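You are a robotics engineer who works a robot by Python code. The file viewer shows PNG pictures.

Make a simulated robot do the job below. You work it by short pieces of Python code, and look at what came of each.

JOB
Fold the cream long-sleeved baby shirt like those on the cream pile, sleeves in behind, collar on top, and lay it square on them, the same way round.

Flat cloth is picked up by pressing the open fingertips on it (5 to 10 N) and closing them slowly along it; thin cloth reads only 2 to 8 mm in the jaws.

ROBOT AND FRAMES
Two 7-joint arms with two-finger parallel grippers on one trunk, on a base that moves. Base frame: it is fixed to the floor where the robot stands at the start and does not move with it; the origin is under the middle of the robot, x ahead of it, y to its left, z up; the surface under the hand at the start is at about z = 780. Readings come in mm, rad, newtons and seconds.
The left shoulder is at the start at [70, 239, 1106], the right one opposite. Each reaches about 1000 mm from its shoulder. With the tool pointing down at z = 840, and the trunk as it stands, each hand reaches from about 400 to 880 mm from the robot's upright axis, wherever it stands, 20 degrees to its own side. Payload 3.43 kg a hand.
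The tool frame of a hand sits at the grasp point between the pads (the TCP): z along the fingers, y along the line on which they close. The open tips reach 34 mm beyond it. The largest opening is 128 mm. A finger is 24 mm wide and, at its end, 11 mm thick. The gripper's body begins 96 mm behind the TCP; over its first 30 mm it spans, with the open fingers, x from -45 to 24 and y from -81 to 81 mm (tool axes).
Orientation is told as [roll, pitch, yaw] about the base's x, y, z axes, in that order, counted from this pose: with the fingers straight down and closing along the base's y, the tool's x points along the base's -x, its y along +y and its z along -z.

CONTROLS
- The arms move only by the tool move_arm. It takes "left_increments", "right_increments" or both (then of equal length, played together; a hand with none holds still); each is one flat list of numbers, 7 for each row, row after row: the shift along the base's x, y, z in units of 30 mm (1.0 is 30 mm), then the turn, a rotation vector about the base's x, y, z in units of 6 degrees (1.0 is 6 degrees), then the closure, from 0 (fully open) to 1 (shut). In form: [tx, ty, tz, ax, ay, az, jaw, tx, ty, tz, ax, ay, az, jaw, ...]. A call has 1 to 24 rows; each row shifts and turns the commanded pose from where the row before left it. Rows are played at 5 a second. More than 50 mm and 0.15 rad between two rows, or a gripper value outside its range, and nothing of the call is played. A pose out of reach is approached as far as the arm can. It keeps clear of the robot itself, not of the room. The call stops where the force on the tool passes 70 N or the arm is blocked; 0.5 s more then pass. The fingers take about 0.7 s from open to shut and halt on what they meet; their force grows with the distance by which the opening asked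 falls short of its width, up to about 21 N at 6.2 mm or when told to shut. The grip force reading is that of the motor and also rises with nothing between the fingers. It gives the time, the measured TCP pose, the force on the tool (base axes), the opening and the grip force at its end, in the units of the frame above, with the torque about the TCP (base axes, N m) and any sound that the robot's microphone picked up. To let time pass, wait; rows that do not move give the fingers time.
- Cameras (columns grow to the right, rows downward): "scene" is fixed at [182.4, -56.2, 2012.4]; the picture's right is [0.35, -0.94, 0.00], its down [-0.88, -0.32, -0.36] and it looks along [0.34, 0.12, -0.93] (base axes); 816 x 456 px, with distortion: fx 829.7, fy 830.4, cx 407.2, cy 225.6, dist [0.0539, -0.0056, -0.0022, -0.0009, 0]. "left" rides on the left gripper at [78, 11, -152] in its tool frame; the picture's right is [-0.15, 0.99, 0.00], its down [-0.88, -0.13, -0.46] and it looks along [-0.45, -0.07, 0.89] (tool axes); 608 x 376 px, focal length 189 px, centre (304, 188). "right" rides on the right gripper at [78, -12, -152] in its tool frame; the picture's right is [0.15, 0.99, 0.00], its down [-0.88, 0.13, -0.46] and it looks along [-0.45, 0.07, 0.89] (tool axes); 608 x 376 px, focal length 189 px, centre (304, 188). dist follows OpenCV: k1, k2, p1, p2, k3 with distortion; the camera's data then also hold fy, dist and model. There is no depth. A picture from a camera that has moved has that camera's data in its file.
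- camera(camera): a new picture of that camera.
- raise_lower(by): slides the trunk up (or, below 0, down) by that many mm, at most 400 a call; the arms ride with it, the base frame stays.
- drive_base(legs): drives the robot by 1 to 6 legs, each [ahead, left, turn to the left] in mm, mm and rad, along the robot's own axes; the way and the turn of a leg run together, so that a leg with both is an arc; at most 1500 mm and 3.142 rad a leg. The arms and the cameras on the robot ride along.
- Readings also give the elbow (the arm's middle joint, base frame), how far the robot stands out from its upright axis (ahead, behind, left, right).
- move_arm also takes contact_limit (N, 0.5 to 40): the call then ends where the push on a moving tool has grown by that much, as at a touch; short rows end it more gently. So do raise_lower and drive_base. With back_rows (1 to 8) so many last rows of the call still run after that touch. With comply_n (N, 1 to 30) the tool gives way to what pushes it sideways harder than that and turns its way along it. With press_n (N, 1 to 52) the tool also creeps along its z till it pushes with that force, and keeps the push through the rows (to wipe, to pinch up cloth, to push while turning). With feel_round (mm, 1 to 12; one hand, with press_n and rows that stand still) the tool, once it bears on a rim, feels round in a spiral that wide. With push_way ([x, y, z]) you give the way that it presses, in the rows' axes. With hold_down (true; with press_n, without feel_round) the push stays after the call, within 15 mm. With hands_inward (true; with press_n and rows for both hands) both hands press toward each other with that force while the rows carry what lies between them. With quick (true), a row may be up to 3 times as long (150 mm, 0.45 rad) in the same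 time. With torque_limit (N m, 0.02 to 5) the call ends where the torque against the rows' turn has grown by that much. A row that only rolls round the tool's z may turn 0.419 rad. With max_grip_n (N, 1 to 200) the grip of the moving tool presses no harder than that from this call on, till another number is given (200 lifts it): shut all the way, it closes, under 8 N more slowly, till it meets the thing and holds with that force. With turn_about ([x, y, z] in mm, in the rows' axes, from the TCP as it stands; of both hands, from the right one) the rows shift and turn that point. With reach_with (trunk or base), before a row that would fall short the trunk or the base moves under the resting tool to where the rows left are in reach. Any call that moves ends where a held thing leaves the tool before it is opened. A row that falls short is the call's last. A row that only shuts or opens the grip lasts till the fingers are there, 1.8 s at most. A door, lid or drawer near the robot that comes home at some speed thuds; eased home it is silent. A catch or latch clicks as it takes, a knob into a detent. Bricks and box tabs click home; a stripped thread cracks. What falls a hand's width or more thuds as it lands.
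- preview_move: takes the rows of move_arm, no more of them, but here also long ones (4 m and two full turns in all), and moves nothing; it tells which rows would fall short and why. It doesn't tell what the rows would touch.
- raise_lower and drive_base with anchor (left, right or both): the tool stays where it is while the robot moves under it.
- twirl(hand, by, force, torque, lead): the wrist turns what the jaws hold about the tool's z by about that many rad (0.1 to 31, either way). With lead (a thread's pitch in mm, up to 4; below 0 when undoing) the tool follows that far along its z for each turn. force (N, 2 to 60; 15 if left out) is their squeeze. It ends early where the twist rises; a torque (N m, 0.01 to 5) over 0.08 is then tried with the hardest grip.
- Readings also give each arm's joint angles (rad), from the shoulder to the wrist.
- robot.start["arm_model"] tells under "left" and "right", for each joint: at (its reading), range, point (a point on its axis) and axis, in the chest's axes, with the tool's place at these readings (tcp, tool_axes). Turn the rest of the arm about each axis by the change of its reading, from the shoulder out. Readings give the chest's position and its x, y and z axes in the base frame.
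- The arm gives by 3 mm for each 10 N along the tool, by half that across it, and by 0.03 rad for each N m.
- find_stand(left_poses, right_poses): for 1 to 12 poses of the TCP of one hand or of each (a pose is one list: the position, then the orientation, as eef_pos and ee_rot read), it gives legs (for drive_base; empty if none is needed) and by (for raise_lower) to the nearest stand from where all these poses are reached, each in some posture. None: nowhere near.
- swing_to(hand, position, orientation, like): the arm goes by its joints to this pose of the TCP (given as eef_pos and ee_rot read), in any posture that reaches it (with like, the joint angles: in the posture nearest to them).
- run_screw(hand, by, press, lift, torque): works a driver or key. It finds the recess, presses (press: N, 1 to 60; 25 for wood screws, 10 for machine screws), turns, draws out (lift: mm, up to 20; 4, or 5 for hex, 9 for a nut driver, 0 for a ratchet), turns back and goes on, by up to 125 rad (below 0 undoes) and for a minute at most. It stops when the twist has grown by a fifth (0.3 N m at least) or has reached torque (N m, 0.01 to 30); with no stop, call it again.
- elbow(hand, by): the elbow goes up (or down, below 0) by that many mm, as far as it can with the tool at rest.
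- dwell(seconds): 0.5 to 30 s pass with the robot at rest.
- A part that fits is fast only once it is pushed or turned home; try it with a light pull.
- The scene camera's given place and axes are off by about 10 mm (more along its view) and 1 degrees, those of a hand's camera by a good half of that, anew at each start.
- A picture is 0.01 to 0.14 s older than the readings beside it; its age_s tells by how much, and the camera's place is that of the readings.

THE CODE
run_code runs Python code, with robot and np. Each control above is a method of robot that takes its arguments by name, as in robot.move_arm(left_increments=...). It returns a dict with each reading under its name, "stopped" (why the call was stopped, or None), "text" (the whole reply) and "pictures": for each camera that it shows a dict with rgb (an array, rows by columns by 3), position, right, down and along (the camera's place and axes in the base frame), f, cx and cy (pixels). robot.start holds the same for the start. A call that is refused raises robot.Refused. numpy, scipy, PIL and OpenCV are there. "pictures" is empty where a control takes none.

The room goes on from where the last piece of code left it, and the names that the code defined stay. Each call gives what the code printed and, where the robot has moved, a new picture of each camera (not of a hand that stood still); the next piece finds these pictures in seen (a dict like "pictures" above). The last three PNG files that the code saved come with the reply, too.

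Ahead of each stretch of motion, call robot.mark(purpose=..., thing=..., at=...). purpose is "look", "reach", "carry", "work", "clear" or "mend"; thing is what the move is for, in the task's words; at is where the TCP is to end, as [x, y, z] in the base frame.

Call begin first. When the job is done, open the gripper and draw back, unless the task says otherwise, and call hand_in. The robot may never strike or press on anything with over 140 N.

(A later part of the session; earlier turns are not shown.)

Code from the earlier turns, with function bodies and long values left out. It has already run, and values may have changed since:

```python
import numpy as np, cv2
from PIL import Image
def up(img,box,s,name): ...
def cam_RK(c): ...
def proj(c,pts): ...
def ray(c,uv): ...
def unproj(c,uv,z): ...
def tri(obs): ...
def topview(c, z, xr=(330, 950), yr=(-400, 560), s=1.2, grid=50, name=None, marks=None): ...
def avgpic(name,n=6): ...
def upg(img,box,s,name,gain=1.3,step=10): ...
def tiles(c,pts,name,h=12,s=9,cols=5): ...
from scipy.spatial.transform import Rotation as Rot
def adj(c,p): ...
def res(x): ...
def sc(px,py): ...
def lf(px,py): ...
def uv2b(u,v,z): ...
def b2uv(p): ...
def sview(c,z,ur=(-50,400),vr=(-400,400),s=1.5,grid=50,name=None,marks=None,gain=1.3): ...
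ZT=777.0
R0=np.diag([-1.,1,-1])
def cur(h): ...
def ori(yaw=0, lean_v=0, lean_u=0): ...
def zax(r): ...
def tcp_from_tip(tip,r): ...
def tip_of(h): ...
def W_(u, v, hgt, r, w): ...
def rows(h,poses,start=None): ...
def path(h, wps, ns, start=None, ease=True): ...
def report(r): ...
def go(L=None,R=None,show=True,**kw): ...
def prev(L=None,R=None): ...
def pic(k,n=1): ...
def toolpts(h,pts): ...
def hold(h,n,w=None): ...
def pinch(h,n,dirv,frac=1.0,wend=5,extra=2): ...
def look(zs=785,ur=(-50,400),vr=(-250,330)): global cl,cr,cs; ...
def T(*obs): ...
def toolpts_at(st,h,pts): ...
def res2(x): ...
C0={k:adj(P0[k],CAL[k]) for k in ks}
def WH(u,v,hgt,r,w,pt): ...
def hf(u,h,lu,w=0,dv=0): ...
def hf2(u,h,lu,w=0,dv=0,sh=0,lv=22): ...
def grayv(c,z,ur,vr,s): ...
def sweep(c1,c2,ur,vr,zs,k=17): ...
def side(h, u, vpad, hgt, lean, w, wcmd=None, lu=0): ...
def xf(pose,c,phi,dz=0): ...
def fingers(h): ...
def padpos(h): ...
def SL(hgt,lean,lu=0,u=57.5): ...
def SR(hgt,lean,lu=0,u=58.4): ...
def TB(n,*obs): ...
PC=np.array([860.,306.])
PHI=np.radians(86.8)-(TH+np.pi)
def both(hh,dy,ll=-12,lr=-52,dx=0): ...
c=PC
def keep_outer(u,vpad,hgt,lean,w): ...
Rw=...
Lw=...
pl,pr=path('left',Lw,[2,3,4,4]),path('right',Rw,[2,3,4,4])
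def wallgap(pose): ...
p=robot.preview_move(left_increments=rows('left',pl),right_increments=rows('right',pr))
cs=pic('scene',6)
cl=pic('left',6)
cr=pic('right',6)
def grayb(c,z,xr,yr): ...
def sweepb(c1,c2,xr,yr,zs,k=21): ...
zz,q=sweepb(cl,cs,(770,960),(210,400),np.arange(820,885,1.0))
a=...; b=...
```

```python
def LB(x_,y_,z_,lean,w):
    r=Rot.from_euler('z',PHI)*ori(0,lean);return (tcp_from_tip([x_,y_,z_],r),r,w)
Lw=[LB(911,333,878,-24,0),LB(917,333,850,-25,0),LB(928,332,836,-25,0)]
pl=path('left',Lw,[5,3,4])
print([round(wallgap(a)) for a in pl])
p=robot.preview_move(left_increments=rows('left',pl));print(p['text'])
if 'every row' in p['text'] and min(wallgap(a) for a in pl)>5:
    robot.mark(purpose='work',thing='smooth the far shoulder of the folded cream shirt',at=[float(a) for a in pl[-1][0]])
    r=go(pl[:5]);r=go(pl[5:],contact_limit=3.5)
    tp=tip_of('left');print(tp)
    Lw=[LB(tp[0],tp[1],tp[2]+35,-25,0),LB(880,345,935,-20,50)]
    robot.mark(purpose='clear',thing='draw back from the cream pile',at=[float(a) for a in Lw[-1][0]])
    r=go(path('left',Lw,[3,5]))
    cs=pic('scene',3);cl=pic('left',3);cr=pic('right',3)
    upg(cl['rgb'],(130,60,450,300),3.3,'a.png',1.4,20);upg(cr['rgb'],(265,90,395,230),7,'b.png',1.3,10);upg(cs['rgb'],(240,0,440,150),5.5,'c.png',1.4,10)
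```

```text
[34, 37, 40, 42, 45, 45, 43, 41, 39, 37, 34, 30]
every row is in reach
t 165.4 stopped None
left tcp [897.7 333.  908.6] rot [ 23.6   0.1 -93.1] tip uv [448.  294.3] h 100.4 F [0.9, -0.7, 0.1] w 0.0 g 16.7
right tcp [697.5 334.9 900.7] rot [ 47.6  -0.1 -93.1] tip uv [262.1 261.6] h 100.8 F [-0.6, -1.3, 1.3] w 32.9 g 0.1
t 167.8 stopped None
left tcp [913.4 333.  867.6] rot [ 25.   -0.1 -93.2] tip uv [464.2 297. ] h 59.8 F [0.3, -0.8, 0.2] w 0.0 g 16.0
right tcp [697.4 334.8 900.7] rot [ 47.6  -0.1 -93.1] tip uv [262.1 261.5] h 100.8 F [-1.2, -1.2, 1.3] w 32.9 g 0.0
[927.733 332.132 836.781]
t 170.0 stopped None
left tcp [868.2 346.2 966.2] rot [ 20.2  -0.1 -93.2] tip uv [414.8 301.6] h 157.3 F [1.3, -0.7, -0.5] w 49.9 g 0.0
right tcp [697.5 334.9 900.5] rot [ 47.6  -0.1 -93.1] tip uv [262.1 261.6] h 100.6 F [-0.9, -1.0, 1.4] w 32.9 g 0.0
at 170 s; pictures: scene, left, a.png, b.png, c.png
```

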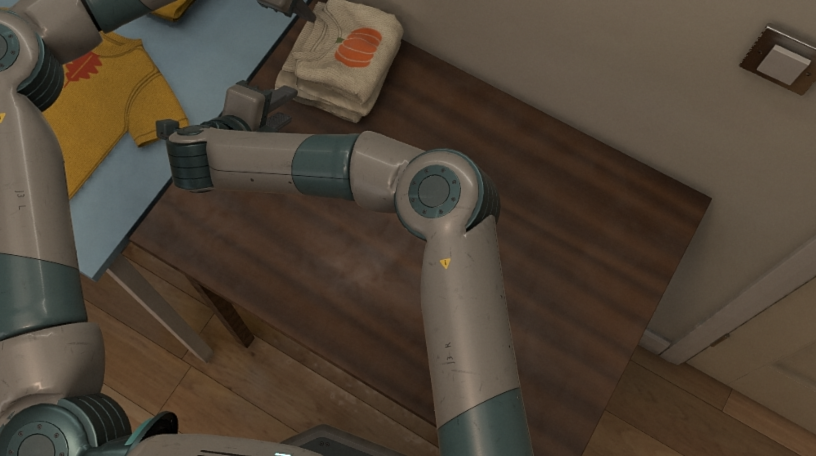

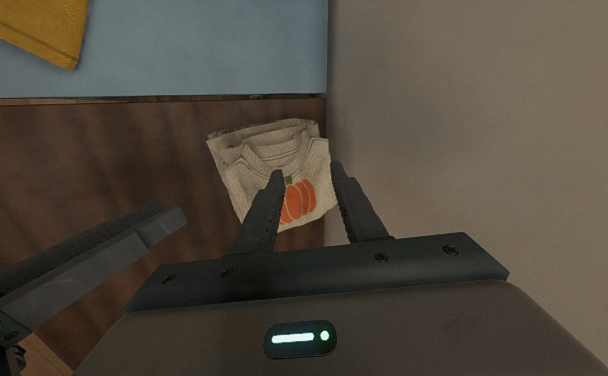

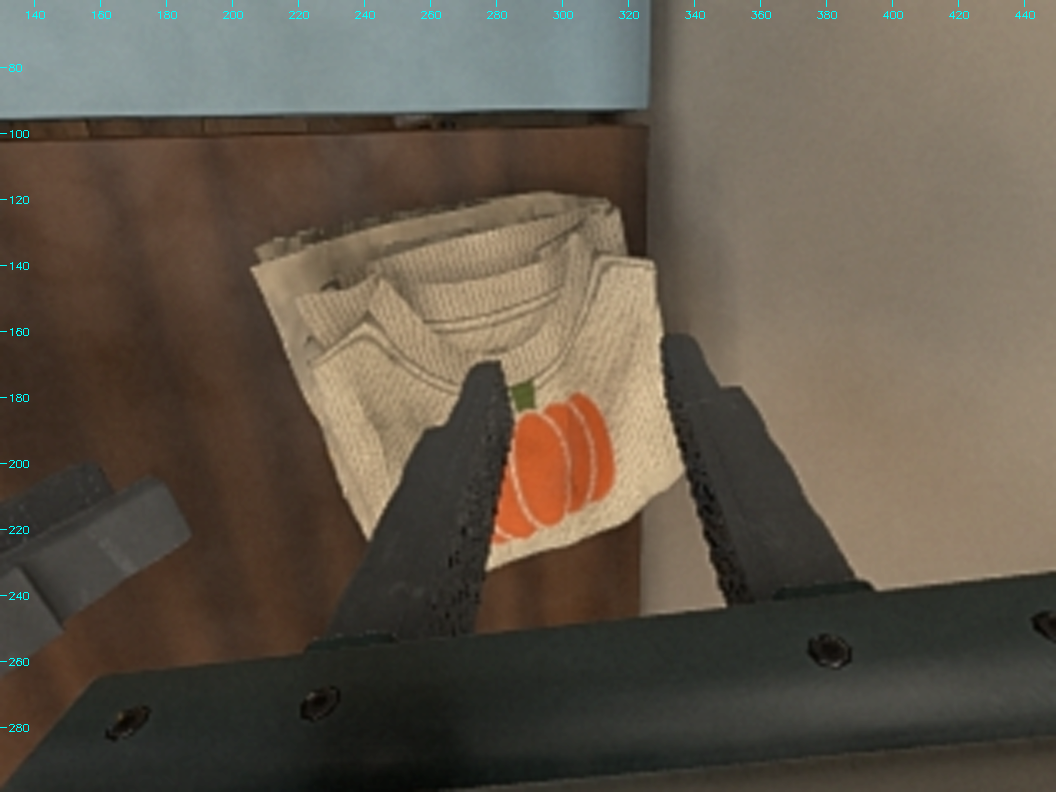

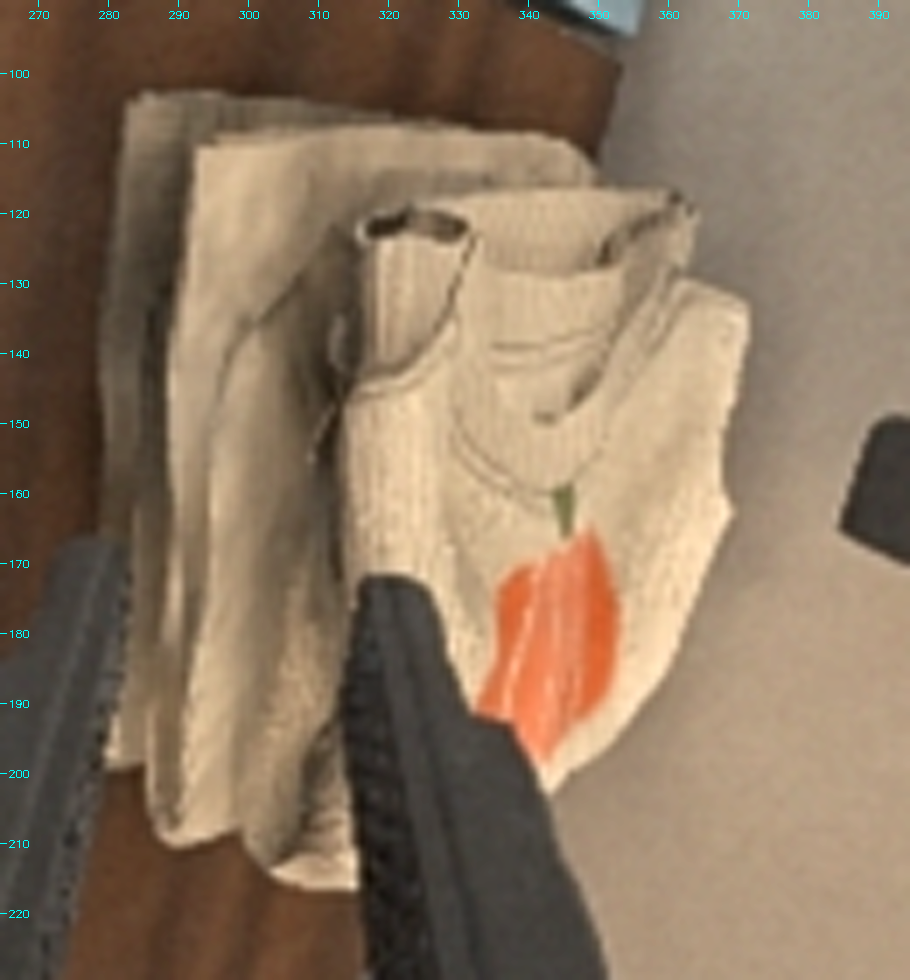

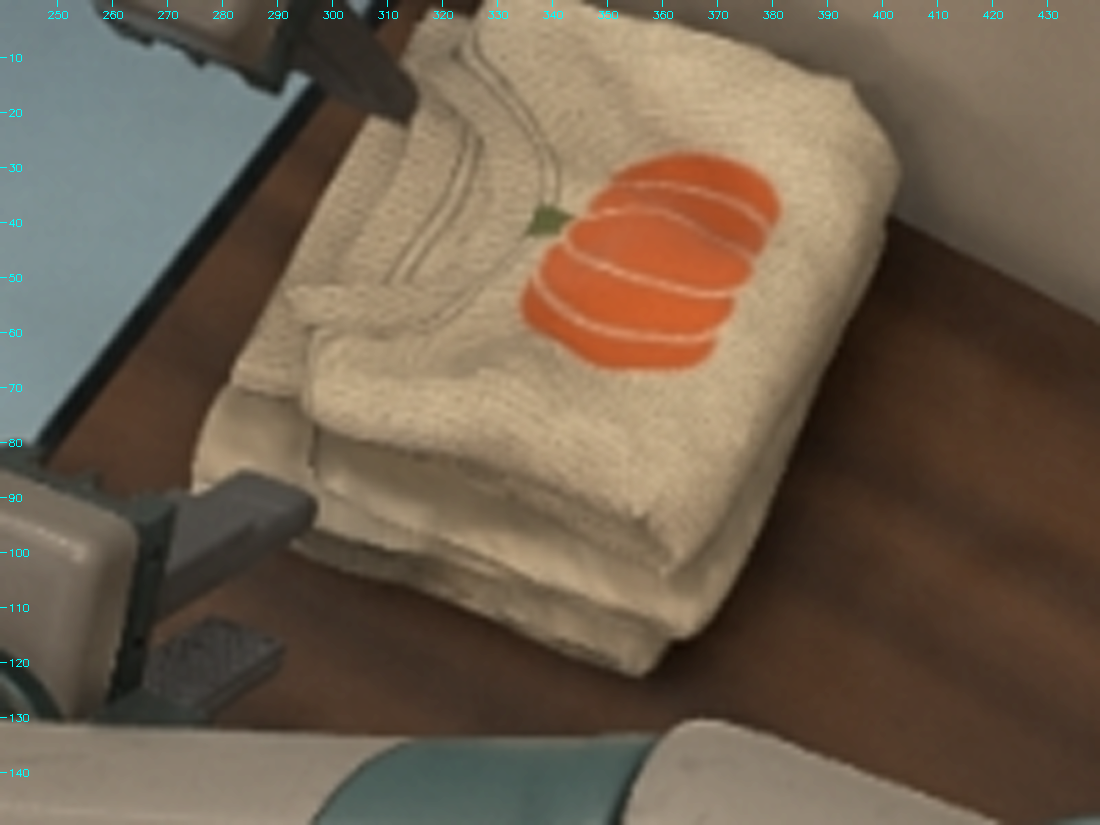

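```python
TB('shoulder far',(cl,(328,139)),(cr,(371.5,133)))
Lf=(np.array([700.,430,1060]),Rot.from_euler('z',np.radians(-70)),128)
Rf=(np.array([570.,30,1010]),Rot.from_euler('z',np.radians(-60))*Rot.from_euler('x',np.radians(10)),128)
pl,pr=path('left',[Lf],[14]),path('right',[Rf],[14])
print([round(wallgap(a)) for a in pl])
p=robot.preview_move(left_increments=rows('left',pl),right_increments=rows('right',pr));print(p['text'])
if 'every row' in p['text']:
    robot.mark(purpose='clear',thing='draw both hands back from the cream pile',at=[float(a) for a in Lf[0]])
    r=go(pl,pr)
    cs=pic('scene',5);cl=pic('left',5);cr=pic('right',5)
    a=upg(C0['scene']['rgb'],(255,0,425,140),3.5,None,1.4,0);b=upg(cs['rgb'],(255,0,425,140),3.5,None,1.4,0)
    Image.fromarray(np.hstack([a,b])).save('a.png')
    a=topview(cs,846,(740,1000),(190,450),2.2,grid=20);b=topview(cl,846,(740,1000),(190,450),2.2,grid=20)
    Image.fromarray(np.hstack([a,b])).save('b.png')
```

```text
shoulder far [949.4 352.2 849. ] err [1.1 1.1]
[66, 74, 84, 95, 108, 121, 133, 145, 157, 168, 179, 189, 197, 203]
every row is in reach
t 173.3 stopped None
left tcp [ 700.4  429.4 1060.5] rot [  0.3   0.  -70.4] tip uv [223.3 352. ] h 249.5 F [0.2, -0.2, -0.4] w 128.0 g 0.1
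right tcp [ 570.    30.4 1010.2] rot [ 10.2   0.  -60.4] tip uv [171.  -60.1] h 199.7 F [-0.8, 0.0, 0.2] w 128.0 g 0.1
at 173 s; pictures: scene, right, left, a.png, b.png
```

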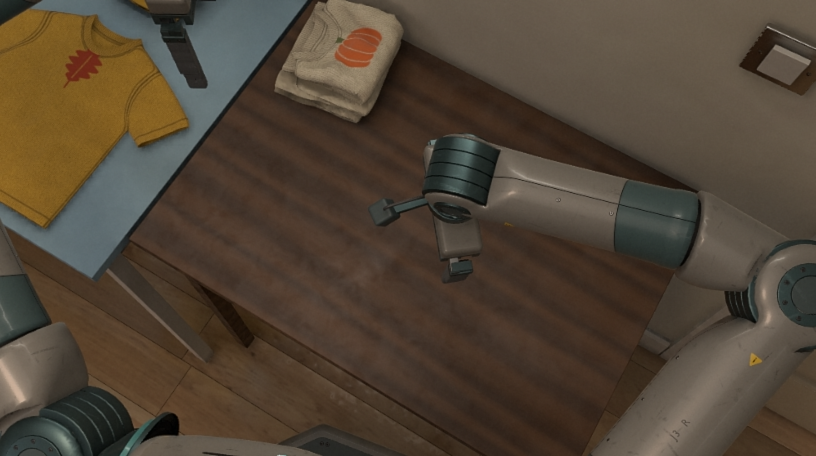

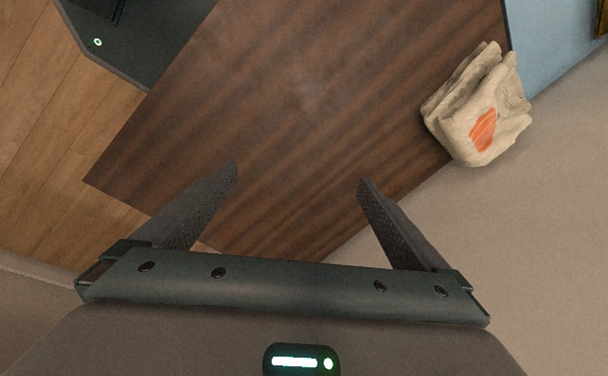

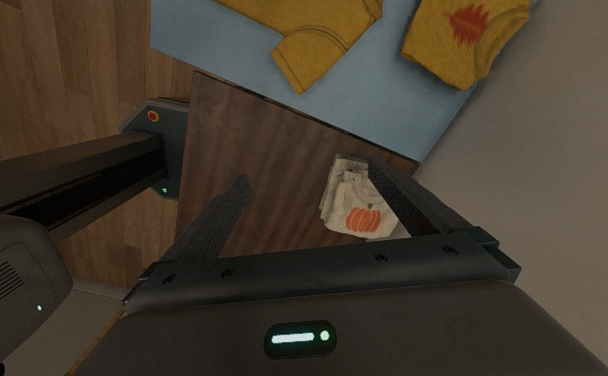

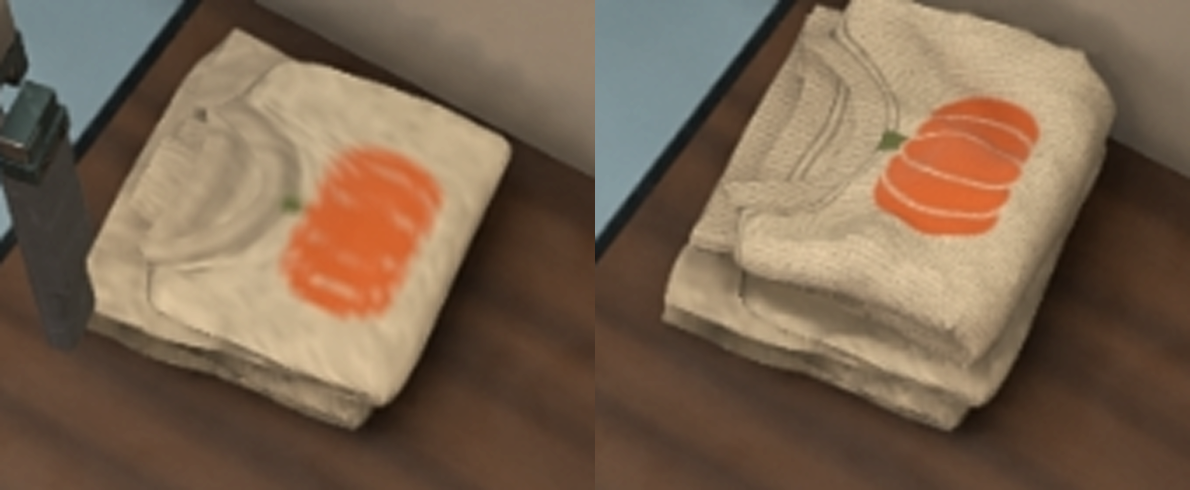

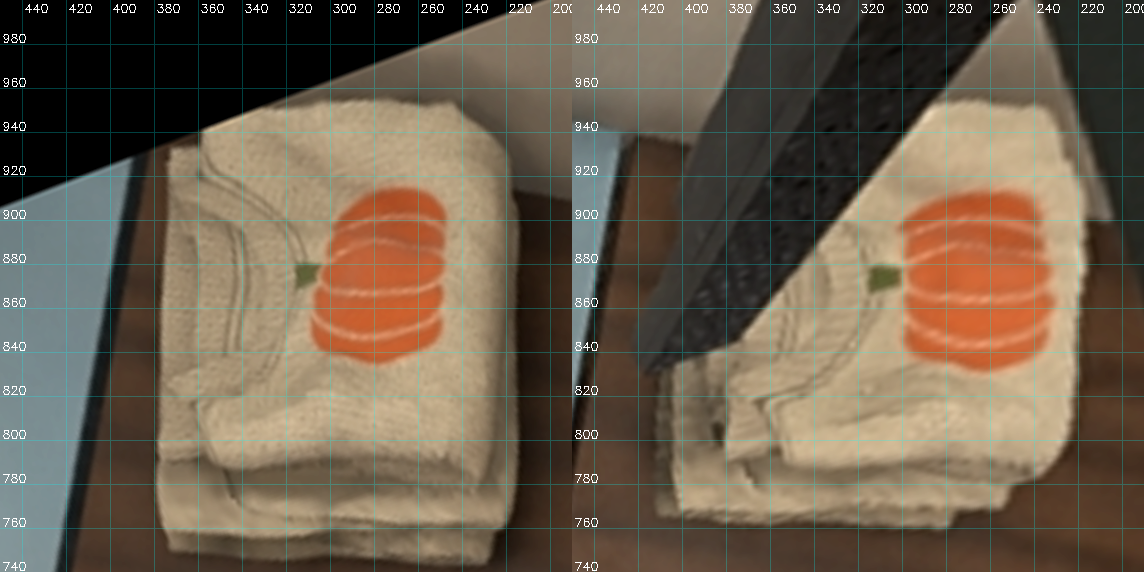

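Request:
hand_in()

```text
Handed in.
```

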